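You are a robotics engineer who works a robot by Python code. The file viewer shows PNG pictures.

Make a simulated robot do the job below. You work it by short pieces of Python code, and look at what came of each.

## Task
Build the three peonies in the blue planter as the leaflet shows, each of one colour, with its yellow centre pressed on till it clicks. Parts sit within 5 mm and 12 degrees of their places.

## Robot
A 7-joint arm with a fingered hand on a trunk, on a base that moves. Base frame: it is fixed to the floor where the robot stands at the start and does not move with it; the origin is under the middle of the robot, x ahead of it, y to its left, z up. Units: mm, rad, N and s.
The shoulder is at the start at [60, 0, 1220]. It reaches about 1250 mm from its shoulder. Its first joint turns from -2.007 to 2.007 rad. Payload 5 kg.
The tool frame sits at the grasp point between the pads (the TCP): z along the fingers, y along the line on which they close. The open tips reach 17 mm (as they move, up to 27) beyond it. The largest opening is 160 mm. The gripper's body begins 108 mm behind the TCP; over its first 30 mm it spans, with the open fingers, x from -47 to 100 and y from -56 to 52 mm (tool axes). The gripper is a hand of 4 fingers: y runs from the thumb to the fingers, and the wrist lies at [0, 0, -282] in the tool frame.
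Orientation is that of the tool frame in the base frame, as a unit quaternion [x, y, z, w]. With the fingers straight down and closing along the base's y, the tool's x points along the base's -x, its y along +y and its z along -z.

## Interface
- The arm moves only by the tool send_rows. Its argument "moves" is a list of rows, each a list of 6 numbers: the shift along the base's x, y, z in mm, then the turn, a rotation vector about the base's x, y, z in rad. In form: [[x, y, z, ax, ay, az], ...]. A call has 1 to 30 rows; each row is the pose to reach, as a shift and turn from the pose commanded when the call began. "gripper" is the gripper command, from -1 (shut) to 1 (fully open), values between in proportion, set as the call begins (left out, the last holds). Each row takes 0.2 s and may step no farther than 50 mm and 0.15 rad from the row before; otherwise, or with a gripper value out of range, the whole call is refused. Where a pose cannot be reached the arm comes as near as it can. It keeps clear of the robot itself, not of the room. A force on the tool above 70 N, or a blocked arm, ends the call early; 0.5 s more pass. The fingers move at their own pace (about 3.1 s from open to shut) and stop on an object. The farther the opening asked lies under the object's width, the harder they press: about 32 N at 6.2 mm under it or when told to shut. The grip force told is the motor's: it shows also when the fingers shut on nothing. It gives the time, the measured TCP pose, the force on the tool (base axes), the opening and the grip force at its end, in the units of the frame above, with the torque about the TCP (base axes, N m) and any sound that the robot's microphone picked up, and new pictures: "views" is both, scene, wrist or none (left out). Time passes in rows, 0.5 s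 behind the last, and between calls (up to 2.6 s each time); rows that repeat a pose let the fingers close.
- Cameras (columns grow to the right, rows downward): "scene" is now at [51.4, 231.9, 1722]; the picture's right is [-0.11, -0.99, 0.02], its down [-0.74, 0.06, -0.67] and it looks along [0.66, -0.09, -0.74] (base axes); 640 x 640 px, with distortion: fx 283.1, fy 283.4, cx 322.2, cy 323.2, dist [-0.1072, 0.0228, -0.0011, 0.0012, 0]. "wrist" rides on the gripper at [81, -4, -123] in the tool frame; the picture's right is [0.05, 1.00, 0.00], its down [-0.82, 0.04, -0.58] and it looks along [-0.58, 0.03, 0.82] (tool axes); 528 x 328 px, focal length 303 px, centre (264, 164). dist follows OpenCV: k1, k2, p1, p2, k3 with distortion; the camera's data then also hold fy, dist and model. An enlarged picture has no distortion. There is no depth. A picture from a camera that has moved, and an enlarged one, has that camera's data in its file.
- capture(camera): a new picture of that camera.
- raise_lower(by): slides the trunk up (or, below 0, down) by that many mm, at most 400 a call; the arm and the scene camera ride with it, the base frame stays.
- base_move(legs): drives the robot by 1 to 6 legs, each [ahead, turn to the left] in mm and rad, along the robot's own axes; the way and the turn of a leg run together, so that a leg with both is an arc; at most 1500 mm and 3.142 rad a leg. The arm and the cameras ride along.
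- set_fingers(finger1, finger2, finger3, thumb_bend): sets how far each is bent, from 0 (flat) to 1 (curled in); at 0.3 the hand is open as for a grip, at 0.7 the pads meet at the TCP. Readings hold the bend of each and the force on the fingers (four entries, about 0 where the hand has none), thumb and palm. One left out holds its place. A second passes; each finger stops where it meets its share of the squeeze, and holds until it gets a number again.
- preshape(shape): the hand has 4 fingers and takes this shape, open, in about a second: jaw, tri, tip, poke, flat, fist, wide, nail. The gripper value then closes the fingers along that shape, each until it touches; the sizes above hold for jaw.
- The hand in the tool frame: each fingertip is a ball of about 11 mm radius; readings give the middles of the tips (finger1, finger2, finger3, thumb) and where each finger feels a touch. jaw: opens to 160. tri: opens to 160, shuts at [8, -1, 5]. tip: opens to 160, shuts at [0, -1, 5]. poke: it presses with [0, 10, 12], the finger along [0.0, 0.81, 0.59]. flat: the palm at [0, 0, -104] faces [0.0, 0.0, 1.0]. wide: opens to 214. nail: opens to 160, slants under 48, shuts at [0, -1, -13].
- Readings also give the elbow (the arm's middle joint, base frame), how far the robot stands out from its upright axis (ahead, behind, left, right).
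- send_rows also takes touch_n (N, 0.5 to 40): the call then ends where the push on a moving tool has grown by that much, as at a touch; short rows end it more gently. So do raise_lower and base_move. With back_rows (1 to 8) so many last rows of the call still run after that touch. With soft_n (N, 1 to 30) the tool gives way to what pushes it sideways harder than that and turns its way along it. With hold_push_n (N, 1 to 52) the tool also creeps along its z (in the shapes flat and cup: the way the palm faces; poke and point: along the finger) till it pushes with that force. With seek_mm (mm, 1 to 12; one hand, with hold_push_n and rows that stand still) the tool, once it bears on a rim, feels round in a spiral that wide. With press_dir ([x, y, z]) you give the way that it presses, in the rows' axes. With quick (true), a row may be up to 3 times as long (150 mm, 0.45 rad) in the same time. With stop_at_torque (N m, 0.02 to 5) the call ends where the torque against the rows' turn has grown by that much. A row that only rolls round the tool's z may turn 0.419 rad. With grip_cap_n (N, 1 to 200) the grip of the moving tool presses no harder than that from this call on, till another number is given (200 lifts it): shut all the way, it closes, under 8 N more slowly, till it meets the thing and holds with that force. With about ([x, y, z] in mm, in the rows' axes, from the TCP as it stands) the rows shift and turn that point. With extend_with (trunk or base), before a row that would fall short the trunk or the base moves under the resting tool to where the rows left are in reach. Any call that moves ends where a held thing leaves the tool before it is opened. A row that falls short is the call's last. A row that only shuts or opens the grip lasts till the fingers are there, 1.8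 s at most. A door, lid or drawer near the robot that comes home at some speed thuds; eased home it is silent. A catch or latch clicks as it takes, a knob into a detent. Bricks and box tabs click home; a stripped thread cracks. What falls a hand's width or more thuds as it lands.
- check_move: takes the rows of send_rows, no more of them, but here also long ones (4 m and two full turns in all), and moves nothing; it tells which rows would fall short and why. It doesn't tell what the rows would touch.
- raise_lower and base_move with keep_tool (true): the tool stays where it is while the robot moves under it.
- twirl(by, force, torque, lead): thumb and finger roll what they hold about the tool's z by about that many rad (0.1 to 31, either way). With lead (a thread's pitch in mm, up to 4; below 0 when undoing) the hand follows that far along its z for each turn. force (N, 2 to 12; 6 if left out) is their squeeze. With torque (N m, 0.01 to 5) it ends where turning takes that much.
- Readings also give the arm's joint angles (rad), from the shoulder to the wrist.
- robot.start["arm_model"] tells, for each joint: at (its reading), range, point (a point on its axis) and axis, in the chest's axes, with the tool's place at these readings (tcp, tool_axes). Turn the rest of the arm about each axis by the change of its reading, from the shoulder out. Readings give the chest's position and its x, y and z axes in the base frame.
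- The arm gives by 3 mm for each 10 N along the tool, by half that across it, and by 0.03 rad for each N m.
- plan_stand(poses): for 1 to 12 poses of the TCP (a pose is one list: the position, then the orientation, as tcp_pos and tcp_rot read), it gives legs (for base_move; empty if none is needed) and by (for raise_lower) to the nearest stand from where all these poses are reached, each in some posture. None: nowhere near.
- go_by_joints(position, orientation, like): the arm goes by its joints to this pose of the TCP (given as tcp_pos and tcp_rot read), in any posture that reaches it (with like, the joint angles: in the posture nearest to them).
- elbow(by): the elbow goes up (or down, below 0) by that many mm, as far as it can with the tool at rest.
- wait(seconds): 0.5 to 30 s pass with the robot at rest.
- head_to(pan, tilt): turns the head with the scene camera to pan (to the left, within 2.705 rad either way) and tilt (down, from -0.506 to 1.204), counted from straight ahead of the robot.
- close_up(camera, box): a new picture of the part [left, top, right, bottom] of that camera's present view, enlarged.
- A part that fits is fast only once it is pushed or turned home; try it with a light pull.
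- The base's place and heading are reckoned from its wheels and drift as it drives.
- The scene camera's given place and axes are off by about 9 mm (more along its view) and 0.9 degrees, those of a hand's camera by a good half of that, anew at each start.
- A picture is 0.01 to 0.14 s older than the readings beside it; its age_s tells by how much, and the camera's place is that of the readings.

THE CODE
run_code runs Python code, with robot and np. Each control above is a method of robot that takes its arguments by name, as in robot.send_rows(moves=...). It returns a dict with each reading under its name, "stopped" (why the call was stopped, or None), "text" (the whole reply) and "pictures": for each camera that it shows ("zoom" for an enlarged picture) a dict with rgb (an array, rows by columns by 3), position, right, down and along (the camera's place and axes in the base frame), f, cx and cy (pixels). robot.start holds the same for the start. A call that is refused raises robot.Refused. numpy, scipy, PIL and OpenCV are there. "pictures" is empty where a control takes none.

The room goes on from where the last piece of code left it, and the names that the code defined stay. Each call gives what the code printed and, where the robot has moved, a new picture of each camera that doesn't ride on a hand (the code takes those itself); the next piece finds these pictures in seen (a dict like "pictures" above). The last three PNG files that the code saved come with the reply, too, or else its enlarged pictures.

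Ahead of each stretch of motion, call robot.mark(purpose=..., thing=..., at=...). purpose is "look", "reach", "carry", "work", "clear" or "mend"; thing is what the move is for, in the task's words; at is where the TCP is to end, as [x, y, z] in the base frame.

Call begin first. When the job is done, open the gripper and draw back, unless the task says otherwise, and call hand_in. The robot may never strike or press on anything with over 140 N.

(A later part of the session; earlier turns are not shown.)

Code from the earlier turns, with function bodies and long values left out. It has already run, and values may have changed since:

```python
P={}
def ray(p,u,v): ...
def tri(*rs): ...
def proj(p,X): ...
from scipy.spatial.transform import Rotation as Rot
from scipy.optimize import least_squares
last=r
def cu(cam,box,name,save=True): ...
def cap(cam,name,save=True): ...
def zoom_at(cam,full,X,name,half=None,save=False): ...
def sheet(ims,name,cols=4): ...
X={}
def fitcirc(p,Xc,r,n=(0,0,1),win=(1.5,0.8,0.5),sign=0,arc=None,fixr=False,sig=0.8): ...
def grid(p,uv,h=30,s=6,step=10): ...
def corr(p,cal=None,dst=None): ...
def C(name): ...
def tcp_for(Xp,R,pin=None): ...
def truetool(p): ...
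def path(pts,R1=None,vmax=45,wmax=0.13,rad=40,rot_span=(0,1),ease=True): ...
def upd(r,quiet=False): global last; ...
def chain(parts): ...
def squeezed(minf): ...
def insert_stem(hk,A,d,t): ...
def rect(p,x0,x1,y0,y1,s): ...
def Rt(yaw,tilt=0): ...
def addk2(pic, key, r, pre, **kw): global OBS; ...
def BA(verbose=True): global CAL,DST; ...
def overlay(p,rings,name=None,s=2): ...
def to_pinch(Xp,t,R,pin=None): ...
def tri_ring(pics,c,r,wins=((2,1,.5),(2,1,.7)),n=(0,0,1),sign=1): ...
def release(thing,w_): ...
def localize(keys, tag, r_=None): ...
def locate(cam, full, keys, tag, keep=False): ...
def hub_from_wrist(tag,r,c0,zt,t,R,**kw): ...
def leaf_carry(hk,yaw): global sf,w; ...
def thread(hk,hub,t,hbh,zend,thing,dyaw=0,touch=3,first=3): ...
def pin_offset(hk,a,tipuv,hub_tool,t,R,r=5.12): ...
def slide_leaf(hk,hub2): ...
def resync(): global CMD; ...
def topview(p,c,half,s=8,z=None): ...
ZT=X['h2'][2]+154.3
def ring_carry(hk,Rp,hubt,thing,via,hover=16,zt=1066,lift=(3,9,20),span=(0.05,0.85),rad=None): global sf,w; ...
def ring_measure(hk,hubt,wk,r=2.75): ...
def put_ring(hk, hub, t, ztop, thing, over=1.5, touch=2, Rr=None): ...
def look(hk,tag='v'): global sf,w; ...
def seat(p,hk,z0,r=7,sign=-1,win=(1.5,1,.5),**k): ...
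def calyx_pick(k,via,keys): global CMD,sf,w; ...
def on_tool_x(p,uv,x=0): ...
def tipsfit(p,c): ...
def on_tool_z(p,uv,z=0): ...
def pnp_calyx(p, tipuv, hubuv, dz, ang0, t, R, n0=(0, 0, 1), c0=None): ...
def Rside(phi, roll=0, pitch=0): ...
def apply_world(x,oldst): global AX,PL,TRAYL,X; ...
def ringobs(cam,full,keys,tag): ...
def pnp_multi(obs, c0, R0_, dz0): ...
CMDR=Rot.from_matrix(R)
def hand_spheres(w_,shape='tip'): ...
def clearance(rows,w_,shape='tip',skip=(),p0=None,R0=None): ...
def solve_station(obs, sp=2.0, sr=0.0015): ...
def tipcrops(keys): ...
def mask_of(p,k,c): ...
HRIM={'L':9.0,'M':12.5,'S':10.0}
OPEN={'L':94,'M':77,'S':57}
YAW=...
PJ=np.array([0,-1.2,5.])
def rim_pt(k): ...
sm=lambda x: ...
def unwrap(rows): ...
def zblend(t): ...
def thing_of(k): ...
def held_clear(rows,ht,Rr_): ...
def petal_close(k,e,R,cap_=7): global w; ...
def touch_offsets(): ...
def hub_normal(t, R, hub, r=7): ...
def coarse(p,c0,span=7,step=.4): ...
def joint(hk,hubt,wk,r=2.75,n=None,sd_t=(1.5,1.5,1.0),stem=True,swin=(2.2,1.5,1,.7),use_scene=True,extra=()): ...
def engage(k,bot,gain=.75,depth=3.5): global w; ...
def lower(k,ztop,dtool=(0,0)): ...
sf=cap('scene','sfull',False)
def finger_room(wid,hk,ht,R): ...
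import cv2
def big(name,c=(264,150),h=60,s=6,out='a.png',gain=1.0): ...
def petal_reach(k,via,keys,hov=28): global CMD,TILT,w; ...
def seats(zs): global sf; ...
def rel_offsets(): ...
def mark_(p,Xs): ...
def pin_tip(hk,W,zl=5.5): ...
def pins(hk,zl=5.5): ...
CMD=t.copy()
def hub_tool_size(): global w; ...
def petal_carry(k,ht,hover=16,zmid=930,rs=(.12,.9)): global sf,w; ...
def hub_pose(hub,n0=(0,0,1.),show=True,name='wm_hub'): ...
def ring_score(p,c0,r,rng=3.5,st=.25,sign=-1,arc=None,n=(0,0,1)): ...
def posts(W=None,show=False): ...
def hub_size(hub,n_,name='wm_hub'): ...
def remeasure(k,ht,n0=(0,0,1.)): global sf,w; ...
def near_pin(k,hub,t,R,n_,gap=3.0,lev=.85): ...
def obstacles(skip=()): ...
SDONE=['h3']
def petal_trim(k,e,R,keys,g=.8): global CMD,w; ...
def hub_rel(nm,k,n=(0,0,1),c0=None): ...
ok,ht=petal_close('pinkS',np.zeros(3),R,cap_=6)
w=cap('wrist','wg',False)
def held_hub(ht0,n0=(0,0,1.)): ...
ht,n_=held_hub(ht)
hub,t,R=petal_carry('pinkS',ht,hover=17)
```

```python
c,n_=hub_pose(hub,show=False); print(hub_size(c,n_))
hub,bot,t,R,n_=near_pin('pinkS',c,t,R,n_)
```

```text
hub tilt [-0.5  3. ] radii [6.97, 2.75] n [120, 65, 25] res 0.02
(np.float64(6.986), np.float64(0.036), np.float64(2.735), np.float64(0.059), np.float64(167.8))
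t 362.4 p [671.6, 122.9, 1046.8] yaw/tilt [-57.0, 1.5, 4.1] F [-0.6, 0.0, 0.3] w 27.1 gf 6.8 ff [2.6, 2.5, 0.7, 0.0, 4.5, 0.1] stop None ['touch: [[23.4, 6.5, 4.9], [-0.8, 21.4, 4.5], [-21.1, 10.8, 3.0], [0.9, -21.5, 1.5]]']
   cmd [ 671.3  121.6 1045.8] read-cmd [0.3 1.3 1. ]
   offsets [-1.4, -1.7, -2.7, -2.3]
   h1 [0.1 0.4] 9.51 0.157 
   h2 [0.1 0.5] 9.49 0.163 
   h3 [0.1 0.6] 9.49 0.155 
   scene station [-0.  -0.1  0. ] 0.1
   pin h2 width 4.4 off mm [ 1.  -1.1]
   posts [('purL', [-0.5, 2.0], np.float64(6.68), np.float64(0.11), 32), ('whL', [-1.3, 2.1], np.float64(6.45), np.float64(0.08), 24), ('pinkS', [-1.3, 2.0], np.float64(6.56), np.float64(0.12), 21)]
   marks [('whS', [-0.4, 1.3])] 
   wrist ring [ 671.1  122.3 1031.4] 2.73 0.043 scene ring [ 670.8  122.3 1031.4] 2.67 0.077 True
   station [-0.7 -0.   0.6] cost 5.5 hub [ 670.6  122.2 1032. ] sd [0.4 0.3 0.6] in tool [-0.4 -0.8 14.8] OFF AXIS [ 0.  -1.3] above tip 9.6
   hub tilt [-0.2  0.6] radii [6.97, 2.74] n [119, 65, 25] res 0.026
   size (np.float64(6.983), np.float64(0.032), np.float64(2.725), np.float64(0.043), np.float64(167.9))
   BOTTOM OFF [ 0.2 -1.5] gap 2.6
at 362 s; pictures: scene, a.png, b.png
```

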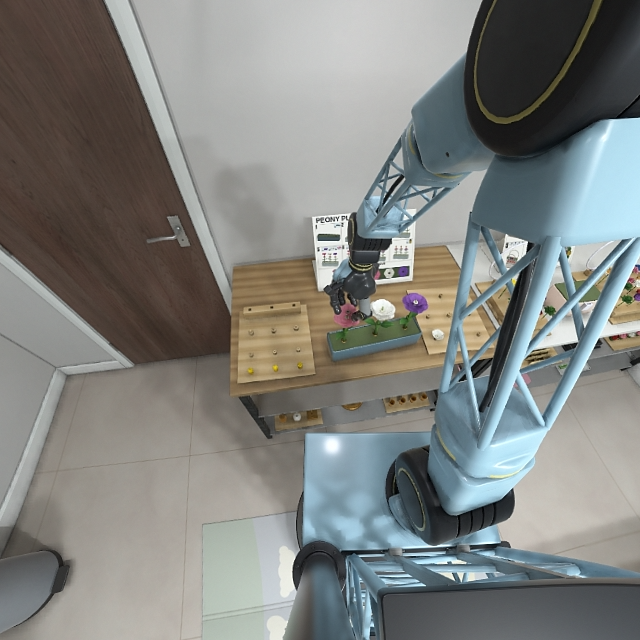

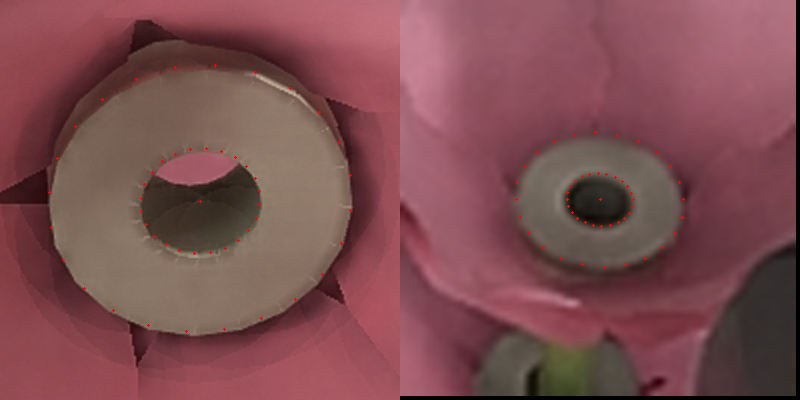

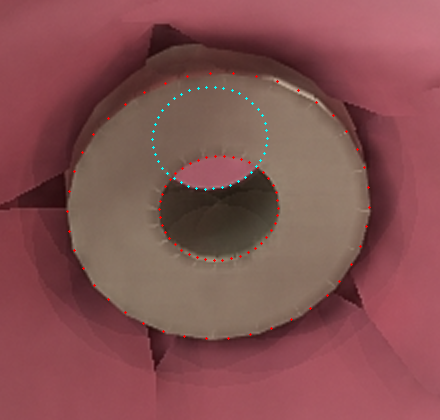

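```python
ztop=engage('pinkS',bot,gain=.8,depth=4.5); print(ztop-ZT,rel_offsets())
```

```text
t 363.9 p [670.5, 123.1, 1038.9] yaw/tilt [-57.0, 1.5, 4.1] F [0.1, 0.6, 0.8] w 27.2 gf 6.3 ff [2.8, 2.2, 0.8, 0.0, 4.7, 0.0] stop None ['touch: [[22.8, 6.8, 5.0], [-0.4, 21.7, 5.0], [-21.0, 10.4, 3.9], [0.7, -21.9, 2.2]]']
   cmd [ 671.1  122.8 1038.7] read-cmd [-0.6  0.3  0.2]
   offsets [-1.2, -1.2, -2.3, -1.8]
2.5000382663167784 [-1.3, -1.2, -1.8, -1.6]
at 364 s; pictures: scene, wez.png
```

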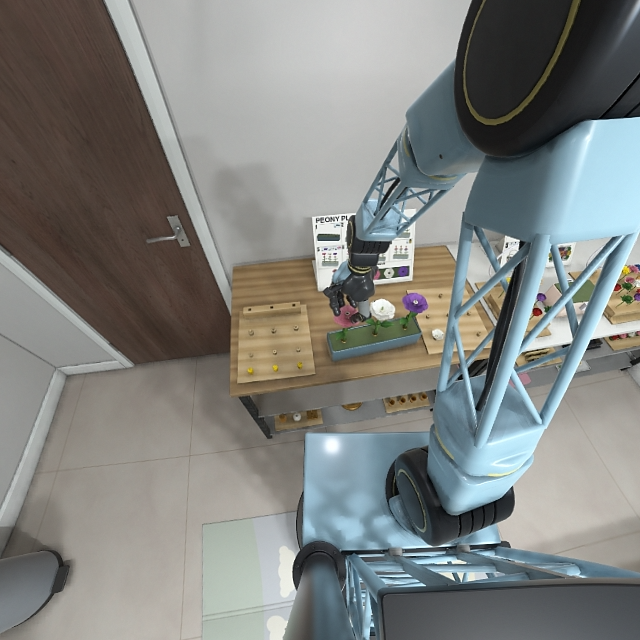

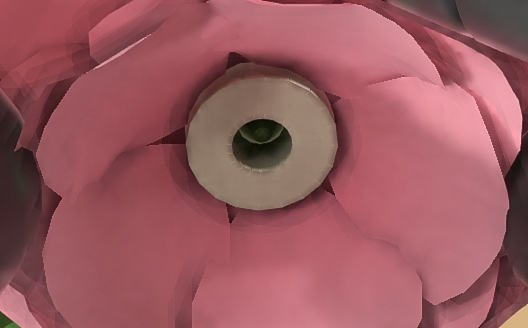

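```python
release(thing_of('pinkS'),OPEN['S']); SDONE.append('h1')
look('h1'); seats({'h1':27})
```

```text
t 365.7 p [670.4, 123.1, 1038.7] yaw/tilt [-57.0, 1.5, 4.1] F [0.3, -0.3, 0.1] w 61.3 gf 0.0 ff [0.0, 0.0, 0.0, 0.1, 0.0, 0.1] stop None ['mean force: [0.37, 0.02, 0.15]']
   cmd [ 671.1  122.8 1038.7] read-cmd [-0.7  0.3 -0. ]
   cam tool [ 670.2  124.1 1038.4]
   h1 [0.2 0.5] 9.48 0.142 
   h2 [0.  0.6] 9.48 0.146 
   h3 [-0.1  0.6] 9.46 0.163 
   scene station [-0.  -0.1  0. ] 0.2
  ring z 1012.6 above shoulder 27.2 r 6.83 e 0.1 side 1.1
at 366 s; pictures: scene, b.png
```

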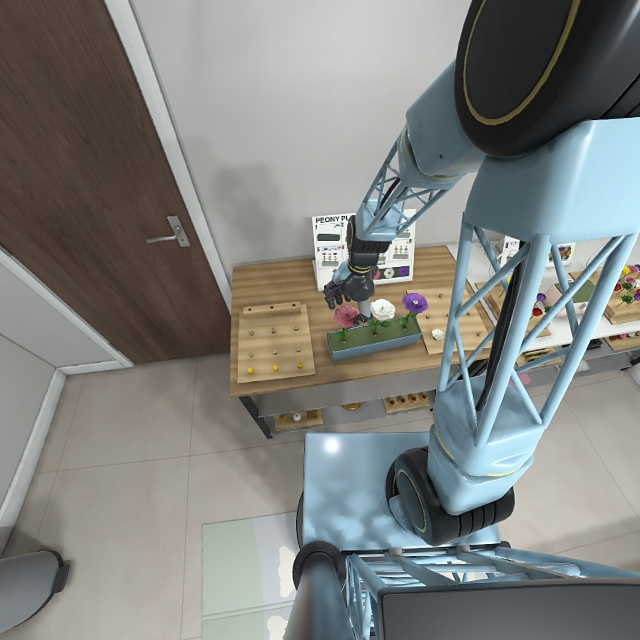

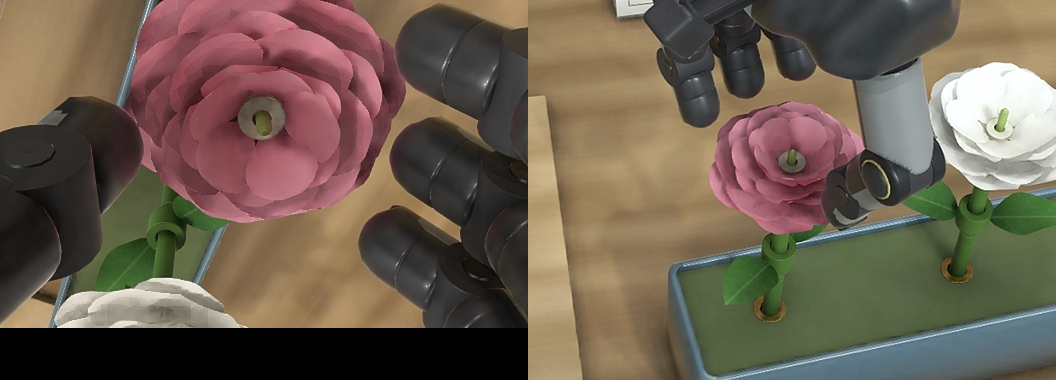

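```python
HRIM['S']=12.0
Rg=Rt(YAW['whS'][0],2.4); T=tcp_for(rim_pt('whS'),Rg,PJ)
via=[CMD+[0,0,28],[700,-245,1066]]
rows=path(via+[T+[0,0,120],T+[0,0,28]],Rg,rad=[20,60,60],rot_span=(.1,.85),wmax=.14)
print(clearance(rows[2:]-rows[2],61,'jaw',p0=CMD+rows[2,:3],R0=Rot.from_rotvec(rows[2,3:])*CMDR), clearance(np.array([[0,0,-28,0,0,0.]]),61,'jaw',skip=('whS',),p0=T+[0,0,28],R0=Rg))
for yaw in (-68,-80,-90,-137):
    Rg=Rt(yaw,2.4); print(yaw,clearance(np.array([[0,0,z,0,0,0] for z in (-40,-80,-120)],float),61,'jaw',skip=('whS',),p0=T+[0,0,120],R0=Rg))
```

```text
(np.float64(13.1), 13.5, [85.0, -4.0, -125.0, 20.0], 'bloomh3') (np.float64(13.3), 0.0, [85.0, -4.0, -125.0, 20.0], 'bloomh3')
-68 (np.float64(13.1), 2.25, [85.0, -4.0, -125.0, 20.0], 'bloomh3')
-80 (np.float64(-2.0), 2.25, [85.0, -4.0, -125.0, 20.0], 'bloomh3')
-90 (np.float64(-11.5), 2.25, [85.0, -4.0, -125.0, 20.0], 'bloomh3')
-137 (np.float64(17.5), 2.25, [85.0, -4.0, -125.0, 20.0], 'bloomh3')
at 366 s; pictures: none, as the robot has not moved
```

```python
e,R=petal_reach('whS',via,['whS']); print(hub_rel('wp_whS','whS'))
```

```text
rows 16 (np.float64(13.1), 13.5, [85.0, -4.0, -125.0, 20.0], 'bloomh3')
t 369.4 p [715.1, -232.2, 875.3] yaw/tilt [-68.1, 1.9, 1.0] F [-0.4, 0.5, -0.6] w 57.7 gf 0.1 ff [0.0, 0.0, 0.0, 0.0, 0.0, 0.0] stop None []
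   cmd [ 714.1 -231.2  874.3] read-cmd [ 1. -1.  1.]
   whS [-0.3  0.6] 2.75 0.01 
   wrist station [ 0.2 -0.4  0.2] 0.2
   tool [ 715.2 -232.   873.4] -cmd [ 1.  -0.8 -0.8]
   to go [ -1.    0.8 -27.9]
t 370.6 p [715.6, -228.8, 848.5] yaw/tilt [-68.1, 2.0, 1.0] F [-0.3, -0.2, 0.1] w 57.7 gf 0.0 ff [0.0, 0.0, 0.0, 0.0, 0.0, 0.1] stop None []
   cmd [ 714.2 -231.2  845.5] read-cmd [1.4 2.4 3. ]
   whS [-0.5  1.2] 2.75 0.01 
   wrist station [ 0.3 -0.8  0.5] 0.6
   tool [ 714.8 -229.9  847.1] -cmd [0.7 1.3 1.6]
   LEFT [-0.9 -1.2  1.3]
(np.float64(171.2), array([-88.7,   1.7, 146.4]), (np.float64(6.953), np.float64(0.027), np.float64(2.758), np.float64(0.012), np.float64(170.5)))
at 371 s; pictures: scene, wp.png
```

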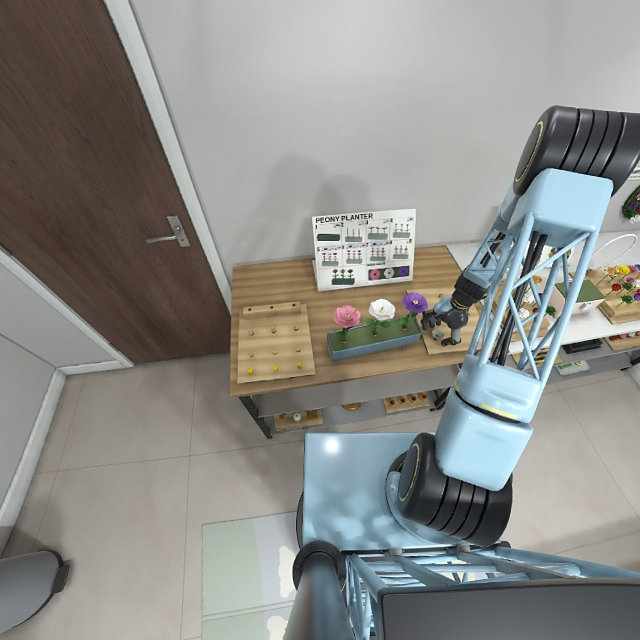

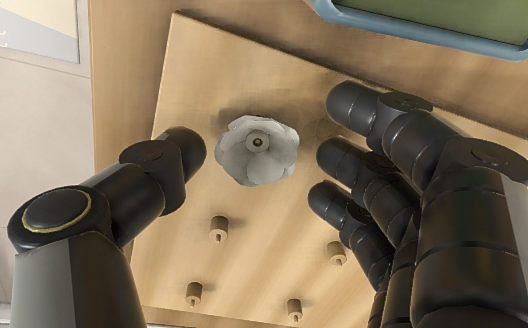

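```python
e,R=petal_trim('whS',np.array([-1.2,-.9,1.6]),R,['whS'],g=1); print(hub_rel('wp_whS','whS'))
```

```text
t 371.1 p [714.6, -231.4, 847.9] yaw/tilt [-68.1, 2.2, 1.0] F [0.2, 0.7, 0.2] w 57.7 gf 0.1 ff [0.0, 0.0, 0.0, 0.0, 0.0, 0.0] stop None []
   cmd [ 714.5 -231.4  845.4] read-cmd [ 0.1 -0.   2.5]
   whS [0.1 0.1] 2.76 0.01 
   wrist station [-0.1 -0.1 -0. ] 0.0
   tool [ 714.  -232.3  846.5] -cmd [-0.5 -0.9  1.1]
   LEFT [0.9 0.6 0.8]
(np.float64(169.83), array([-86.8,   3. , 145.9]), (np.float64(6.958), np.float64(0.034), np.float64(2.757), np.float64(0.011), np.float64(169.2)))
at 371 s; pictures: scene, wp.png
```

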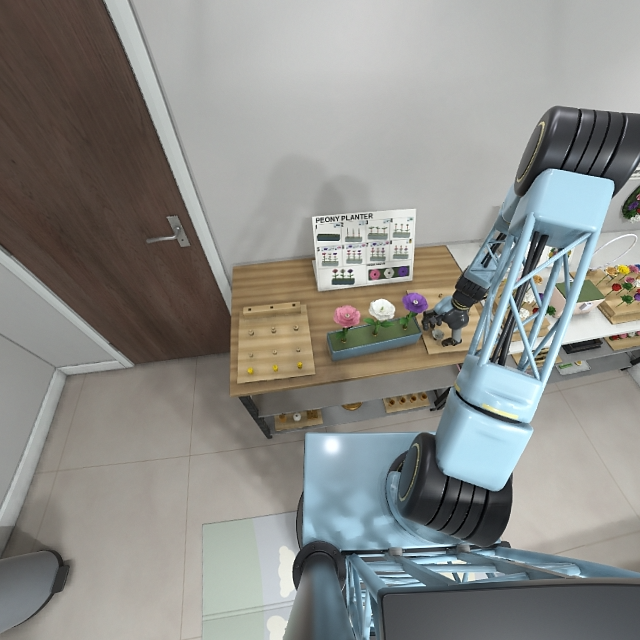

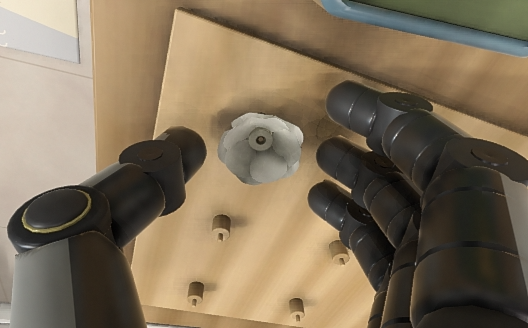

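```python
ok,ht=petal_close('whS',np.zeros(3),R,cap_=6); print(ok,rel_offsets())
if last['finger forces'][4]<3: upd(robot.wait(seconds=0.6)); print(rel_offsets(),last['fingertips'])
w=cap('wrist','wg',False); zoom_at('wrist',corr(w),X['whS']+[0,0,8],'wgz2',half=80,save=True); ht,n_=held_hub(ht)
```

```text
t 372.4 p [714.7, -231.1, 848.1] yaw/tilt [-68.1, 2.2, 1.0] F [-0.3, 0.6, 0.1] w 37.0 gf 0.0 ff [0.0, 0.9, 0.0, 0.0, 0.8, 0.1] stop None ['mean force: [-0.15, -0.16, 0.06]', 'touch: [-, [-0.7, 22.4, 7.0], -, [1.1, -21.9, 5.4]]']
   cmd [ 714.  -232.3  846.5] read-cmd [0.7 1.2 1.6]
t 372.9 p [714.7, -231.1, 848.1] yaw/tilt [-68.1, 2.2, 1.0] F [0.3, -0.3, 0.5] w 32.6 gf 0.1 ff [0.1, 0.8, 0.0, 0.0, 0.8, 0.1] stop None ['mean force: [-0.01, -0.12, 0.49]', 'touch: [-, [-0.9, 22.6, 6.9], -, [1.0, -21.3, 4.2]]']
t 373.4 p [714.7, -231.1, 848.1] yaw/tilt [-68.1, 2.2, 1.0] F [-0.4, -0.8, 0.7] w 28.4 gf 0.0 ff [0.9, 0.4, 0.0, 0.0, 1.2, 0.0] stop None ['mean force: [-0.26, -0.16, 0.31]', 'touch: [[23.1, 7.5, 7.0], [-0.7, 20.6, 7.4], -, [0.3, -23.2, 4.9]]']
t 373.9 p [714.7, -231.1, 848.0] yaw/tilt [-68.1, 2.2, 1.0] F [0.3, -1.3, 0.1] w 28.9 gf 5.8 ff [1.4, 1.9, 0.4, 0.0, 3.3, 0.0] stop None ['mean force: [0.05, 0.13, 0.01]', 'touch: [[23.2, 7.3, 7.2], [-0.4, 22.5, 6.9], [-20.4, 9.0, 6.5], [0.8, -21.9, 4.5]]']
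   tips [[30.4, 13.4, 6.1], [-0.5, 30.7, 5.6], [-30.5, 9.0, 5.6], [0.1, -33.2, 3.9]]
   hub in tool [-0.3 -1.  17.9] 2.77
True [1.1, 1.3, 0.9, 0.6]
   hub tilt [-0.4  1.3] radii [6.97, 2.78] n [120, 63, 7] res 0.018
   size (np.float64(7.013), np.float64(0.034), np.float64(2.775), np.float64(0.014), np.float64(170.4)) in tool [ 0.2 -1.1 17.2]
at 374 s; pictures: scene, wg.png, wgz2.png
```

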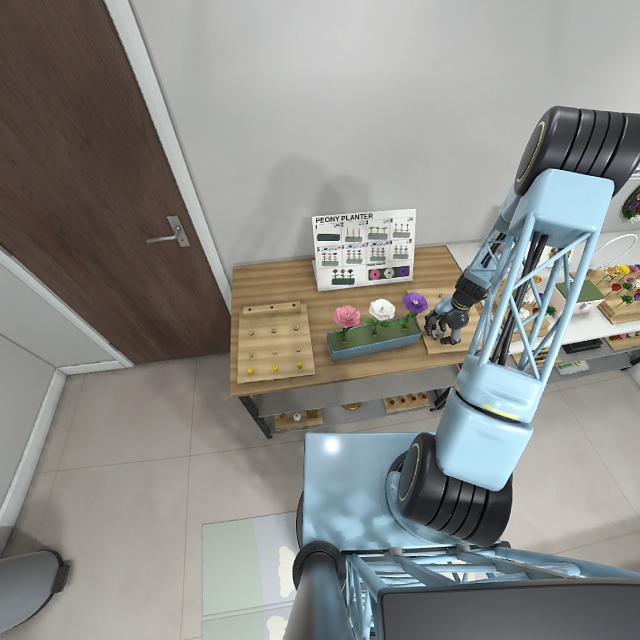

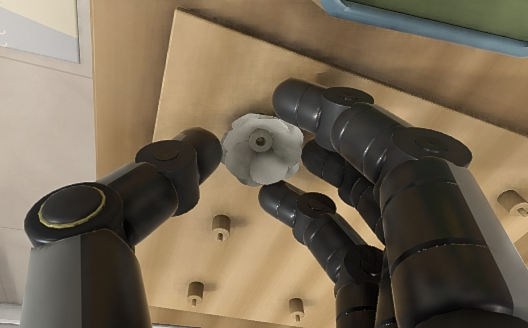

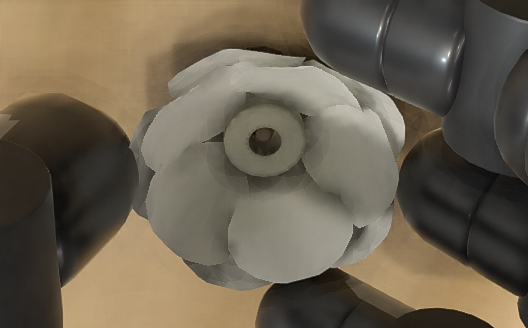

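```python
hub,t,R=petal_carry('whS',ht,hover=17,rs=(.2,.9)); print(rel_offsets(),last['fingertips'])
c,n_=hub_pose(hub,show=False); print(hub_size(c,n_))
```

```text
rows 15 hand (np.float64(14.1), 0.5, [85.0, -4.0, -125.0, 20.0], 'bloomh3') ring (np.float64(10.5), 11.0, 'stemh2')
t 377.4 p [697.6, 13.3, 1057.1] yaw/tilt [-59.9, 1.9, 1.4] F [-0.4, -0.2, 0.0] w 28.0 gf 4.4 ff [1.8, 2.0, 0.4, 0.0, 3.3, 0.1] stop None ['touch: [[22.6, 7.0, 6.7], [-1.1, 21.8, 7.7], [-20.5, 8.6, 6.5], [0.4, -21.8, 4.5]]']
   cmd [ 698.3   11.1 1056.6] read-cmd [-0.7  2.2  0.5]
   h1 [0.1 0.4] 9.52 0.15 
   h2 [0.1 0.6] 9.49 0.157 
   h3 [-0.2  0.7] 9.4 0.192 
   scene station [-0.1 -0.1  0.1] 0.3
   pin width h3 3.262194434794754
   marks [('h2', [0.6, 0.0])] 
   wrist ring [ 697.1   12.3 1039.8] 2.72 0.067 scene ring [ 696.3   12.3 1039.8] 2.66 0.045 True
   station [-0.5  0.1 -0.2] cost 0.6 hub [ 696.7   12.2 1039.4] sd [0.5 0.3 0.7] in tool [ 0.4 -1.2 17.5] OFF AXIS [-1.2  1. ] above tip 17.0
[1.2, 2.1, 0.6, 0.6] [[30.1, 12.0, 5.5], [-0.5, 30.7, 5.6], [-29.9, 10.3, 5.9], [0.1, -33.2, 3.9]]
   hub tilt [0.7 0.6] radii [6.95, 2.75] n [114, 66, 24] res 0.027
(np.float64(7.009), np.float64(0.038), np.float64(2.731), np.float64(0.068), np.float64(169.7))
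at 377 s; pictures: scene, wc.png, a.png
```

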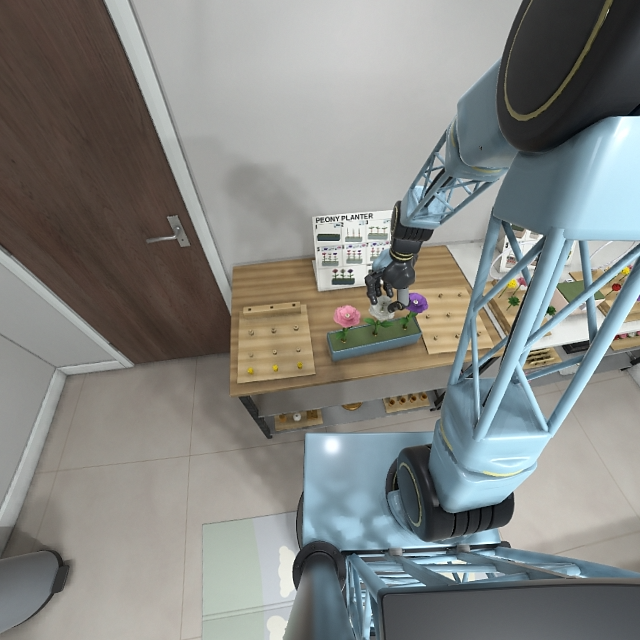

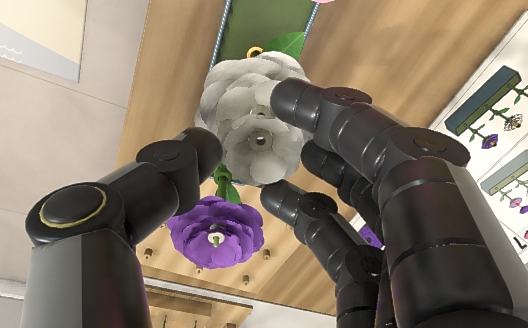

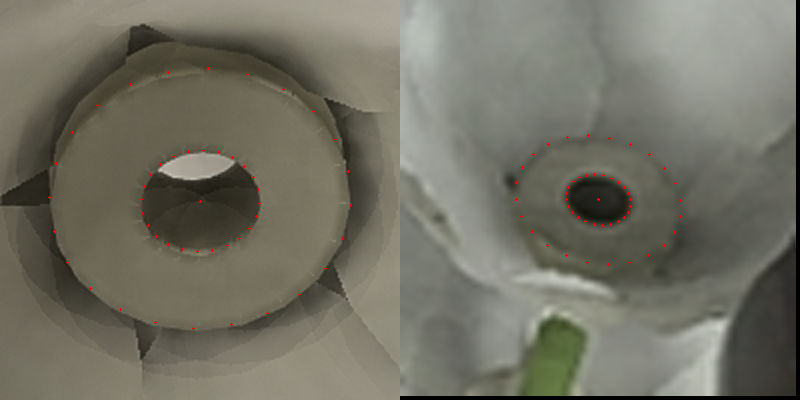

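```python
hub,bot,t,R,n_=near_pin('whS',c,t,R,n_)
```

```text
t 378.3 p [699.1, 11.3, 1049.7] yaw/tilt [-59.9, 1.9, 1.5] F [-0.5, -0.3, 0.3] w 28.3 gf 4.0 ff [2.0, 1.9, 0.4, 0.1, 3.5, 0.0] stop None ['touch: [[22.6, 6.0, 6.9], [-0.6, 21.8, 7.9], [-21.4, 9.8, 6.8], [0.9, -22.1, 5.4]]']
   cmd [ 699.4   10.3 1049.6] read-cmd [-0.3  1.   0.1]
   offsets [1.4, 2.3, 0.9, 1.5]
   h1 [0.1 0.5] 9.49 0.144 
   h2 [0.  0.7] 9.51 0.166 
   h3 [-0.1  0.7] 9.46 0.145 
   scene station [-0.  -0.1  0. ] 0.2
   pin width h3 3.32511940313342
   posts [('purL', [-0.9, 1.3], np.float64(6.75), np.float64(0.13), 41), ('pinkL', [-1.4, 1.3], np.float64(6.59), np.float64(0.06), 20), ('purM', [-1.2, 1.0], np.float64(6.58), np.float64(0.14), 33), ('whM', [-1.8, 1.6], np.float64(6.49), np.float64(0.1), 20), ('pinkS', [-1.6, 1.2], np.float64(6.57), np.float64(0.07), 21)]
   marks [] 
   wrist ring [ 697.4   12.2 1031.9] 2.73 0.069 scene ring [ 697.8   12.2 1031.9] 2.64 0.065 True
   station [ 0.4 -0.1 -0.1] cost 3.5 hub [ 698.    12.  1031.9] sd [0.5 0.3 0.6] in tool [ 0.3 -0.9 17.5] OFF AXIS [0.2 0.9] above tip 9.5
   hub tilt [1.  0.8] radii [6.96, 2.76] n [116, 66, 25] res 0.022
   size (np.float64(7.018), np.float64(0.047), np.float64(2.737), np.float64(0.067), np.float64(169.8))
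   BOTTOM OFF [0.1 0.6] gap 2.5
at 378 s; pictures: scene, a.png, b.png
```

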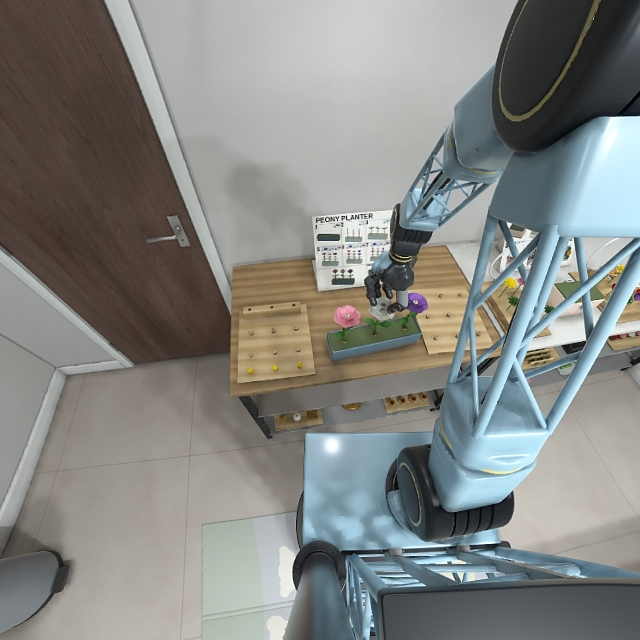

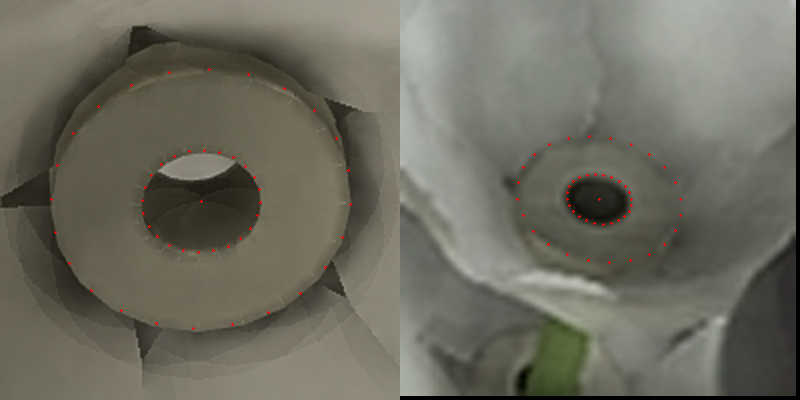

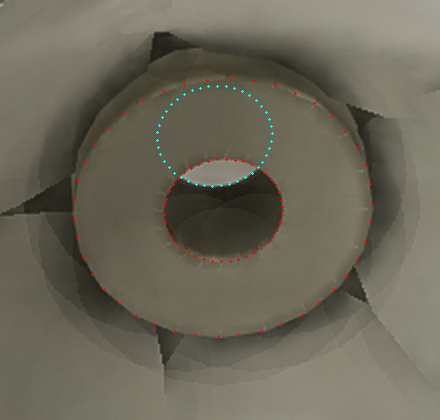

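```python
ztop=engage('whS',bot,gain=.7,depth=6.5); print(ztop-ZT,rel_offsets())
```

```text
t 379.8 p [698.1, 12.5, 1041.4] yaw/tilt [-59.9, 1.9, 1.4] F [0.0, -0.3, -0.8] w 28.3 gf 4.1 ff [2.0, 2.0, 0.5, 0.1, 3.7, 0.1] stop None ['touch: [[22.7, 7.2, 6.6], [-0.6, 21.8, 7.8], [-21.0, 10.3, 6.3], [0.6, -22.0, 5.1]]']
   cmd [ 699.3    9.9 1040.6] read-cmd [-1.2  2.6  0.8]
   offsets [0.4, 1.6, 0.1, 1.1]
0.49999645585921826 [1.1, 2.2, 0.4, 1.2]
at 380 s; pictures: scene, wez.png
```

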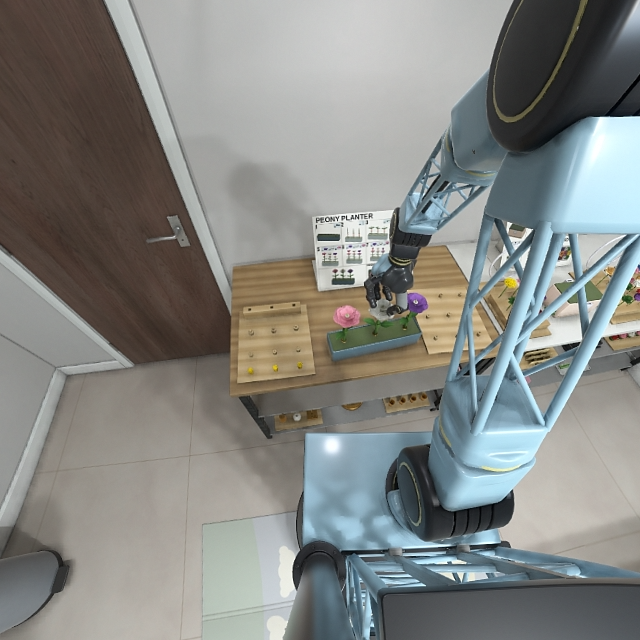

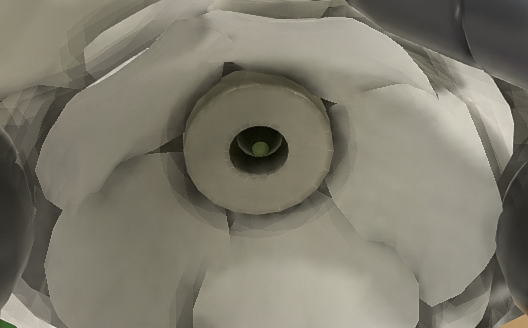

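```python
release(thing_of('whS'),OPEN['S']); SDONE.append('h2')
look('h2'); seats({'h1':27,'h2':27,'h3':27})
ims=[zoom_at('scene',corr(sf),X[k],'q_'+k)['rgb'][240:400,240:400] for k in ('cp1','cp2','cp3')]
sheet([cv2.resize(i,None,fx=2.5,fy=2.5,interpolation=cv2.INTER_CUBIC) for i in ims],'a.png',3)
cu('scene',[310,200,420,310],'leaf8');
```

```text
t 381.5 p [698.3, 12.5, 1041.2] yaw/tilt [-59.9, 1.9, 1.4] F [0.3, 0.6, 0.5] w 60.4 gf 0.1 ff [0.1, 0.0, 0.0, 0.1, 0.0, 0.1] stop None ['mean force: [0.1, 0.05, 0.01]']
   cmd [ 699.3    9.9 1040.6] read-cmd [-1.   2.6  0.6]
   cam tool [ 698.    10.8 1040.5]
   h1 [0.2 0.6] 9.49 0.141 
   h2 [0.1 0.6] 9.47 0.178 
   h3 [-0.   0.7] 9.46 0.13 
   scene station [-0.  -0.1  0. ] 0.2
  ring z 1012.0 above shoulder 26.6 r 6.82 e 0.07 side 0.7
  ring z 1011.8 above shoulder 26.4 r 6.48 e 0.2 side 0.2
  ring z 1012.3 above shoulder 26.9 r 6.92 e 0.07 side 0.4
at 382 s; pictures: scene, b.png, a.png, leaf8.png
```

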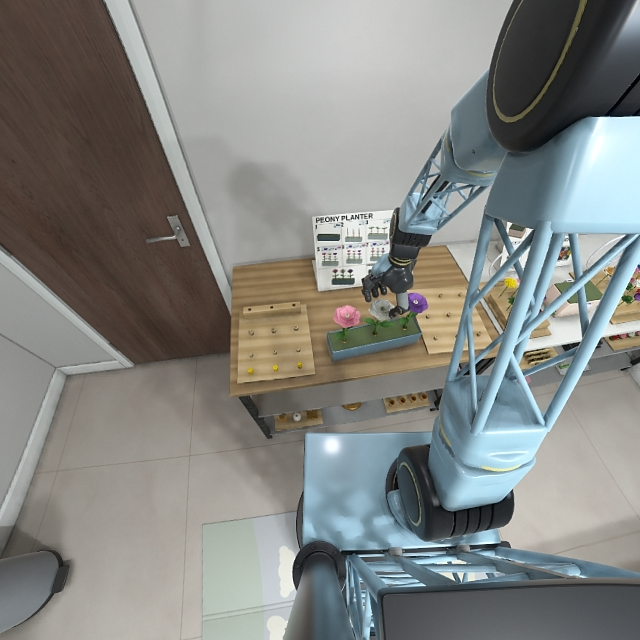

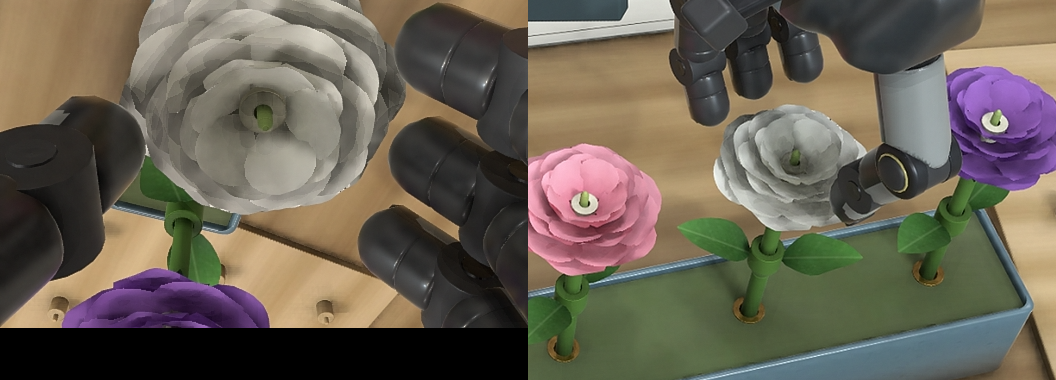

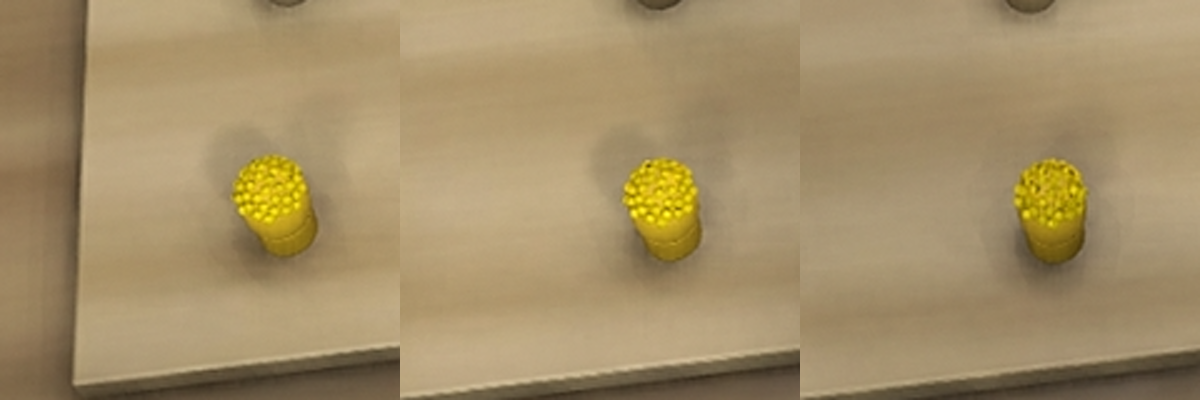

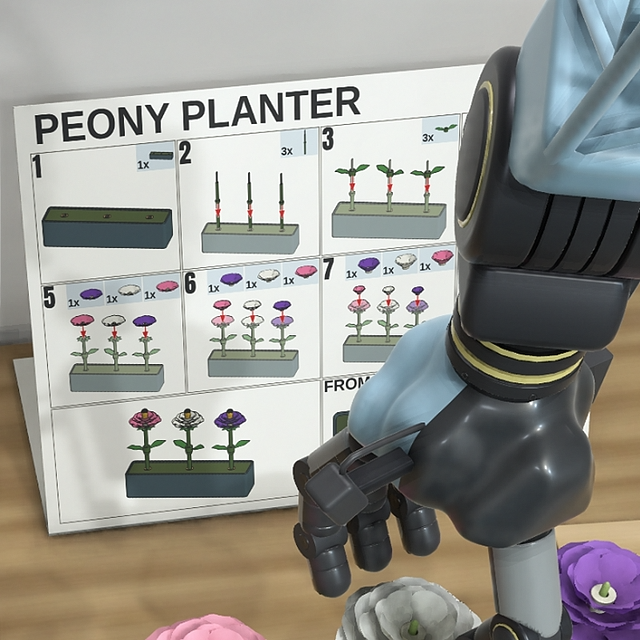

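```python
print([k for k in P if 'cp' in k])
ims=[]
for nm in [k for k in P if 'cp' in k and P[k]['cam']=='wrist']: ims.append(P[nm]['rgb']); print(nm,P[nm]['position'],P[nm]['along'])
sheet(ims,'b.png',2)
p=C('q_cp2'); u,v=proj(p,X['cp2']); from PIL import Image; Image.fromarray(grid(p,(u,v),h=40,s=10)).save('a.png')
```

```text
['s1_cp1', 's1_cp2', 's1_cp3', 'w2_cp3', 'q_cp1', 'q_cp2', 'q_cp3']
w2_cp3 [ 844.2  399.9 1162.5] [ 0.1 -0.6 -0.8]
at 382 s; pictures: b.png, a.png
```

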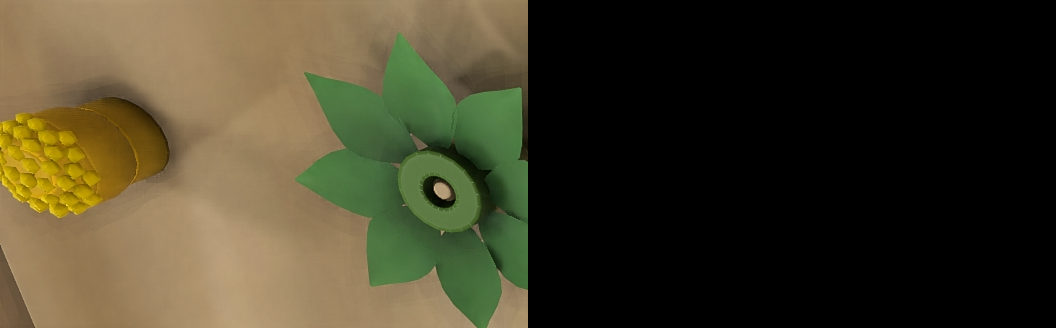

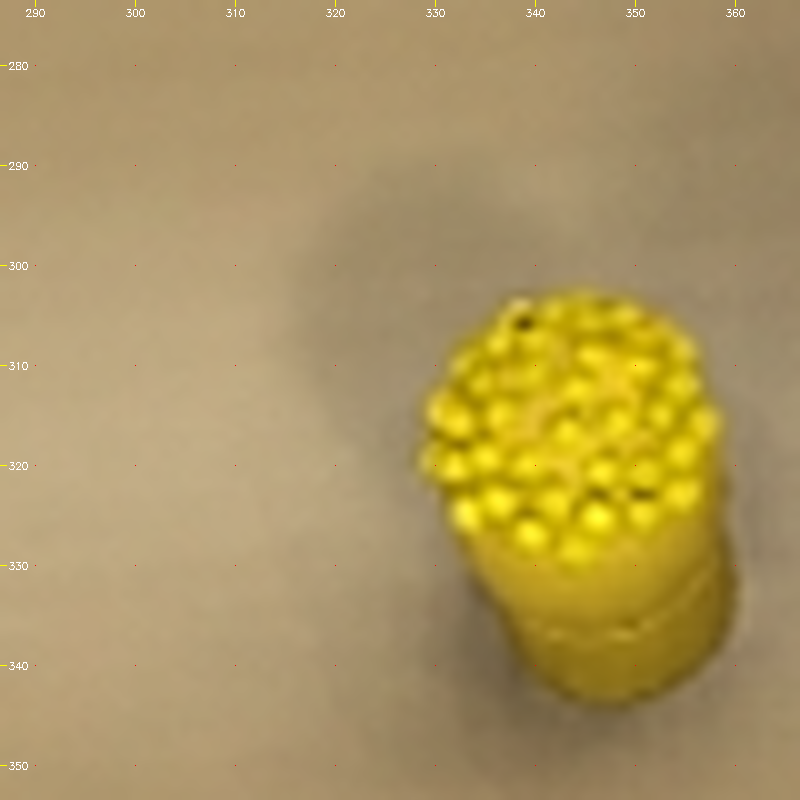

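```python
p=C('w2_cp3'); im=p['rgb']; I=cv2.resize(np.clip(im[70:240,0:200].astype(float)*1.5,0,255).astype(np.uint8),None,fx=5,fy=5,interpolation=cv2.INTER_CUBIC)
for u in range(0,200,20):
    for v in range(80,240,20):
        cv2.circle(I,(int((u+.5)*5),int((v-70+.5)*5)),2,(255,0,0),-1)
        if u==0: cv2.putText(I,str(v),(8,int((v-70+.5)*5)),0,.45,(255,255,255),1)
    cv2.putText(I,str(u),(int(u*5),14),0,.45,(255,255,255),1)
Image.fromarray(I).save('a.png'); print(p['f'],p['cx'],p['cy'])
```

```text
1817.2 1584.0 908.0
at 382 s; pictures: a.png
```

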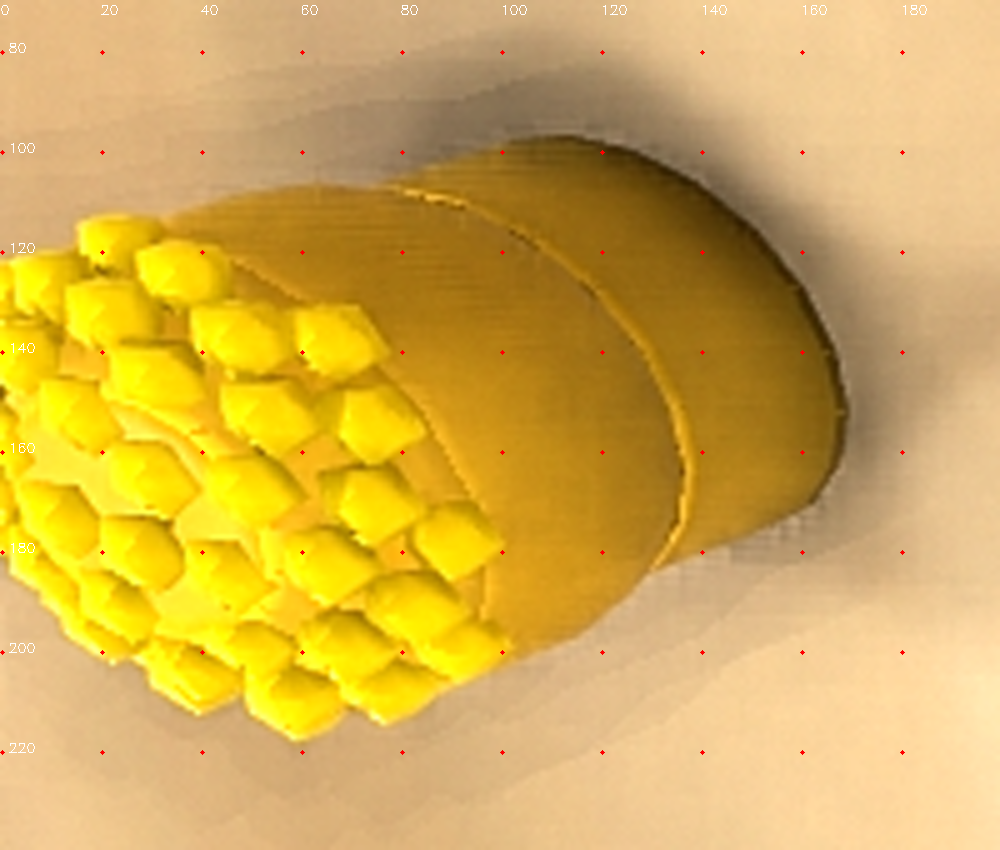

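```python
foot=[(112,96.6),(124,98.5),(136,104.5),(148,114),(158,125.5),(165,138),(169,152),(167,163),(162,170)]
step=[(82,108),(94,110.8),(106,117.5),(118,127.5),(128,139),(135,152),(137.5,164),(135.5,176),(131,183)]
rim=[(46,121),(60,129),(78,143),(88,157),(95,170),(97,184),(96,193)]
sil=[(44,110),(52,108),(62,106.5),(70,106.5),(124,189),(116,196),(108,199.5),(103,201.5)]
silfoot=[(90,103),(100,99),(140,179.5),(150,175.5)]
def onz_(p,u,v,z): o,d=ray(p,u,v); return o+d*(z-o[2])/d[2]
def circ(pts,z,c=None):
    Q=np.array([onz_(p,u,v,z)[:2] for u,v in pts]); s=least_squares(lambda x:np.linalg.norm(Q-x[:2],axis=1)-x[2],[*Q.mean(0)-[3,0],7]); return s.x,np.abs(s.fun).max()
x,e_=circ(foot,807.2); print('foot',x,e_); c=x[:2]
def zr(pts,z0):
    s=least_squares(lambda y:np.linalg.norm(np.array([onz_(p,u,v,y[0])[:2] for u,v in pts])-c,axis=1)-y[1],[z0,7]); return s.x,np.abs(s.fun).max()
print('step',zr(step,815)); print('rim',zr(rim,826))
for u,v in sil+silfoot:
    o,d=ray(p,u,v); xx,er=tri((o,d),(np.r_[c,0],np.array([0,0,1.]))); print((u,v),'z',round(xx[2]-807.2,1),'r',round(2*er[0],2))
for nm,(u,v) in (('topbead',(30,178)),('top2',(18,178))):
    xx,er=tri(ray(p,u,v),(np.r_[c,0],np.array([0,0,1.]))); print(nm,xx[2]-807.2,2*er[0])
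# draw
I=p['rgb'].copy(); I=cv2.resize(np.clip(I[70:240,0:200].astype(float)*1.5,0,255).astype(np.uint8),None,fx=5,fy=5,interpolation=cv2.INTER_CUBIC)
for z in range(0,36,2):
    u,v=proj(p,np.r_[c,807.2+z]); cv2.circle(I,(int((u+.5)*5),int((v-70+.5)*5)),3,(255,0,0) if z%10 else (0,0,255),-1)
Image.fromarray(I).save('a.png')
```

```text
foot [593.2 273.6   7.1] 0.09742177751855685
step (array([816.3,   7.1]), np.float64(0.12486933996325522))
rim (array([828.6,   7.9]), np.float64(0.08520379413664436))
(44, 110) z 14.1 r 7.87
(52, 108) z 12.1 r 7.79
(62, 106.5) z 9.8 r 7.55
(70, 106.5) z 8.0 r 7.19
(124, 189) z 9.2 r 7.4
(116, 196) z 12.1 r 7.96
(108, 199.5) z 14.4 r 8.01
(103, 201.5) z 15.8 r 8.01
(90, 103) z 3.0 r 6.77
(100, 99) z 0.2 r 6.88
(140, 179.5) z 4.1 r 6.92
(150, 175.5) z 1.1 r 6.9
topbead 26.948367426696223 0.9264837536843383
top2 29.307474297097883 0.34153724324798485
at 382 s; pictures: a.png
```

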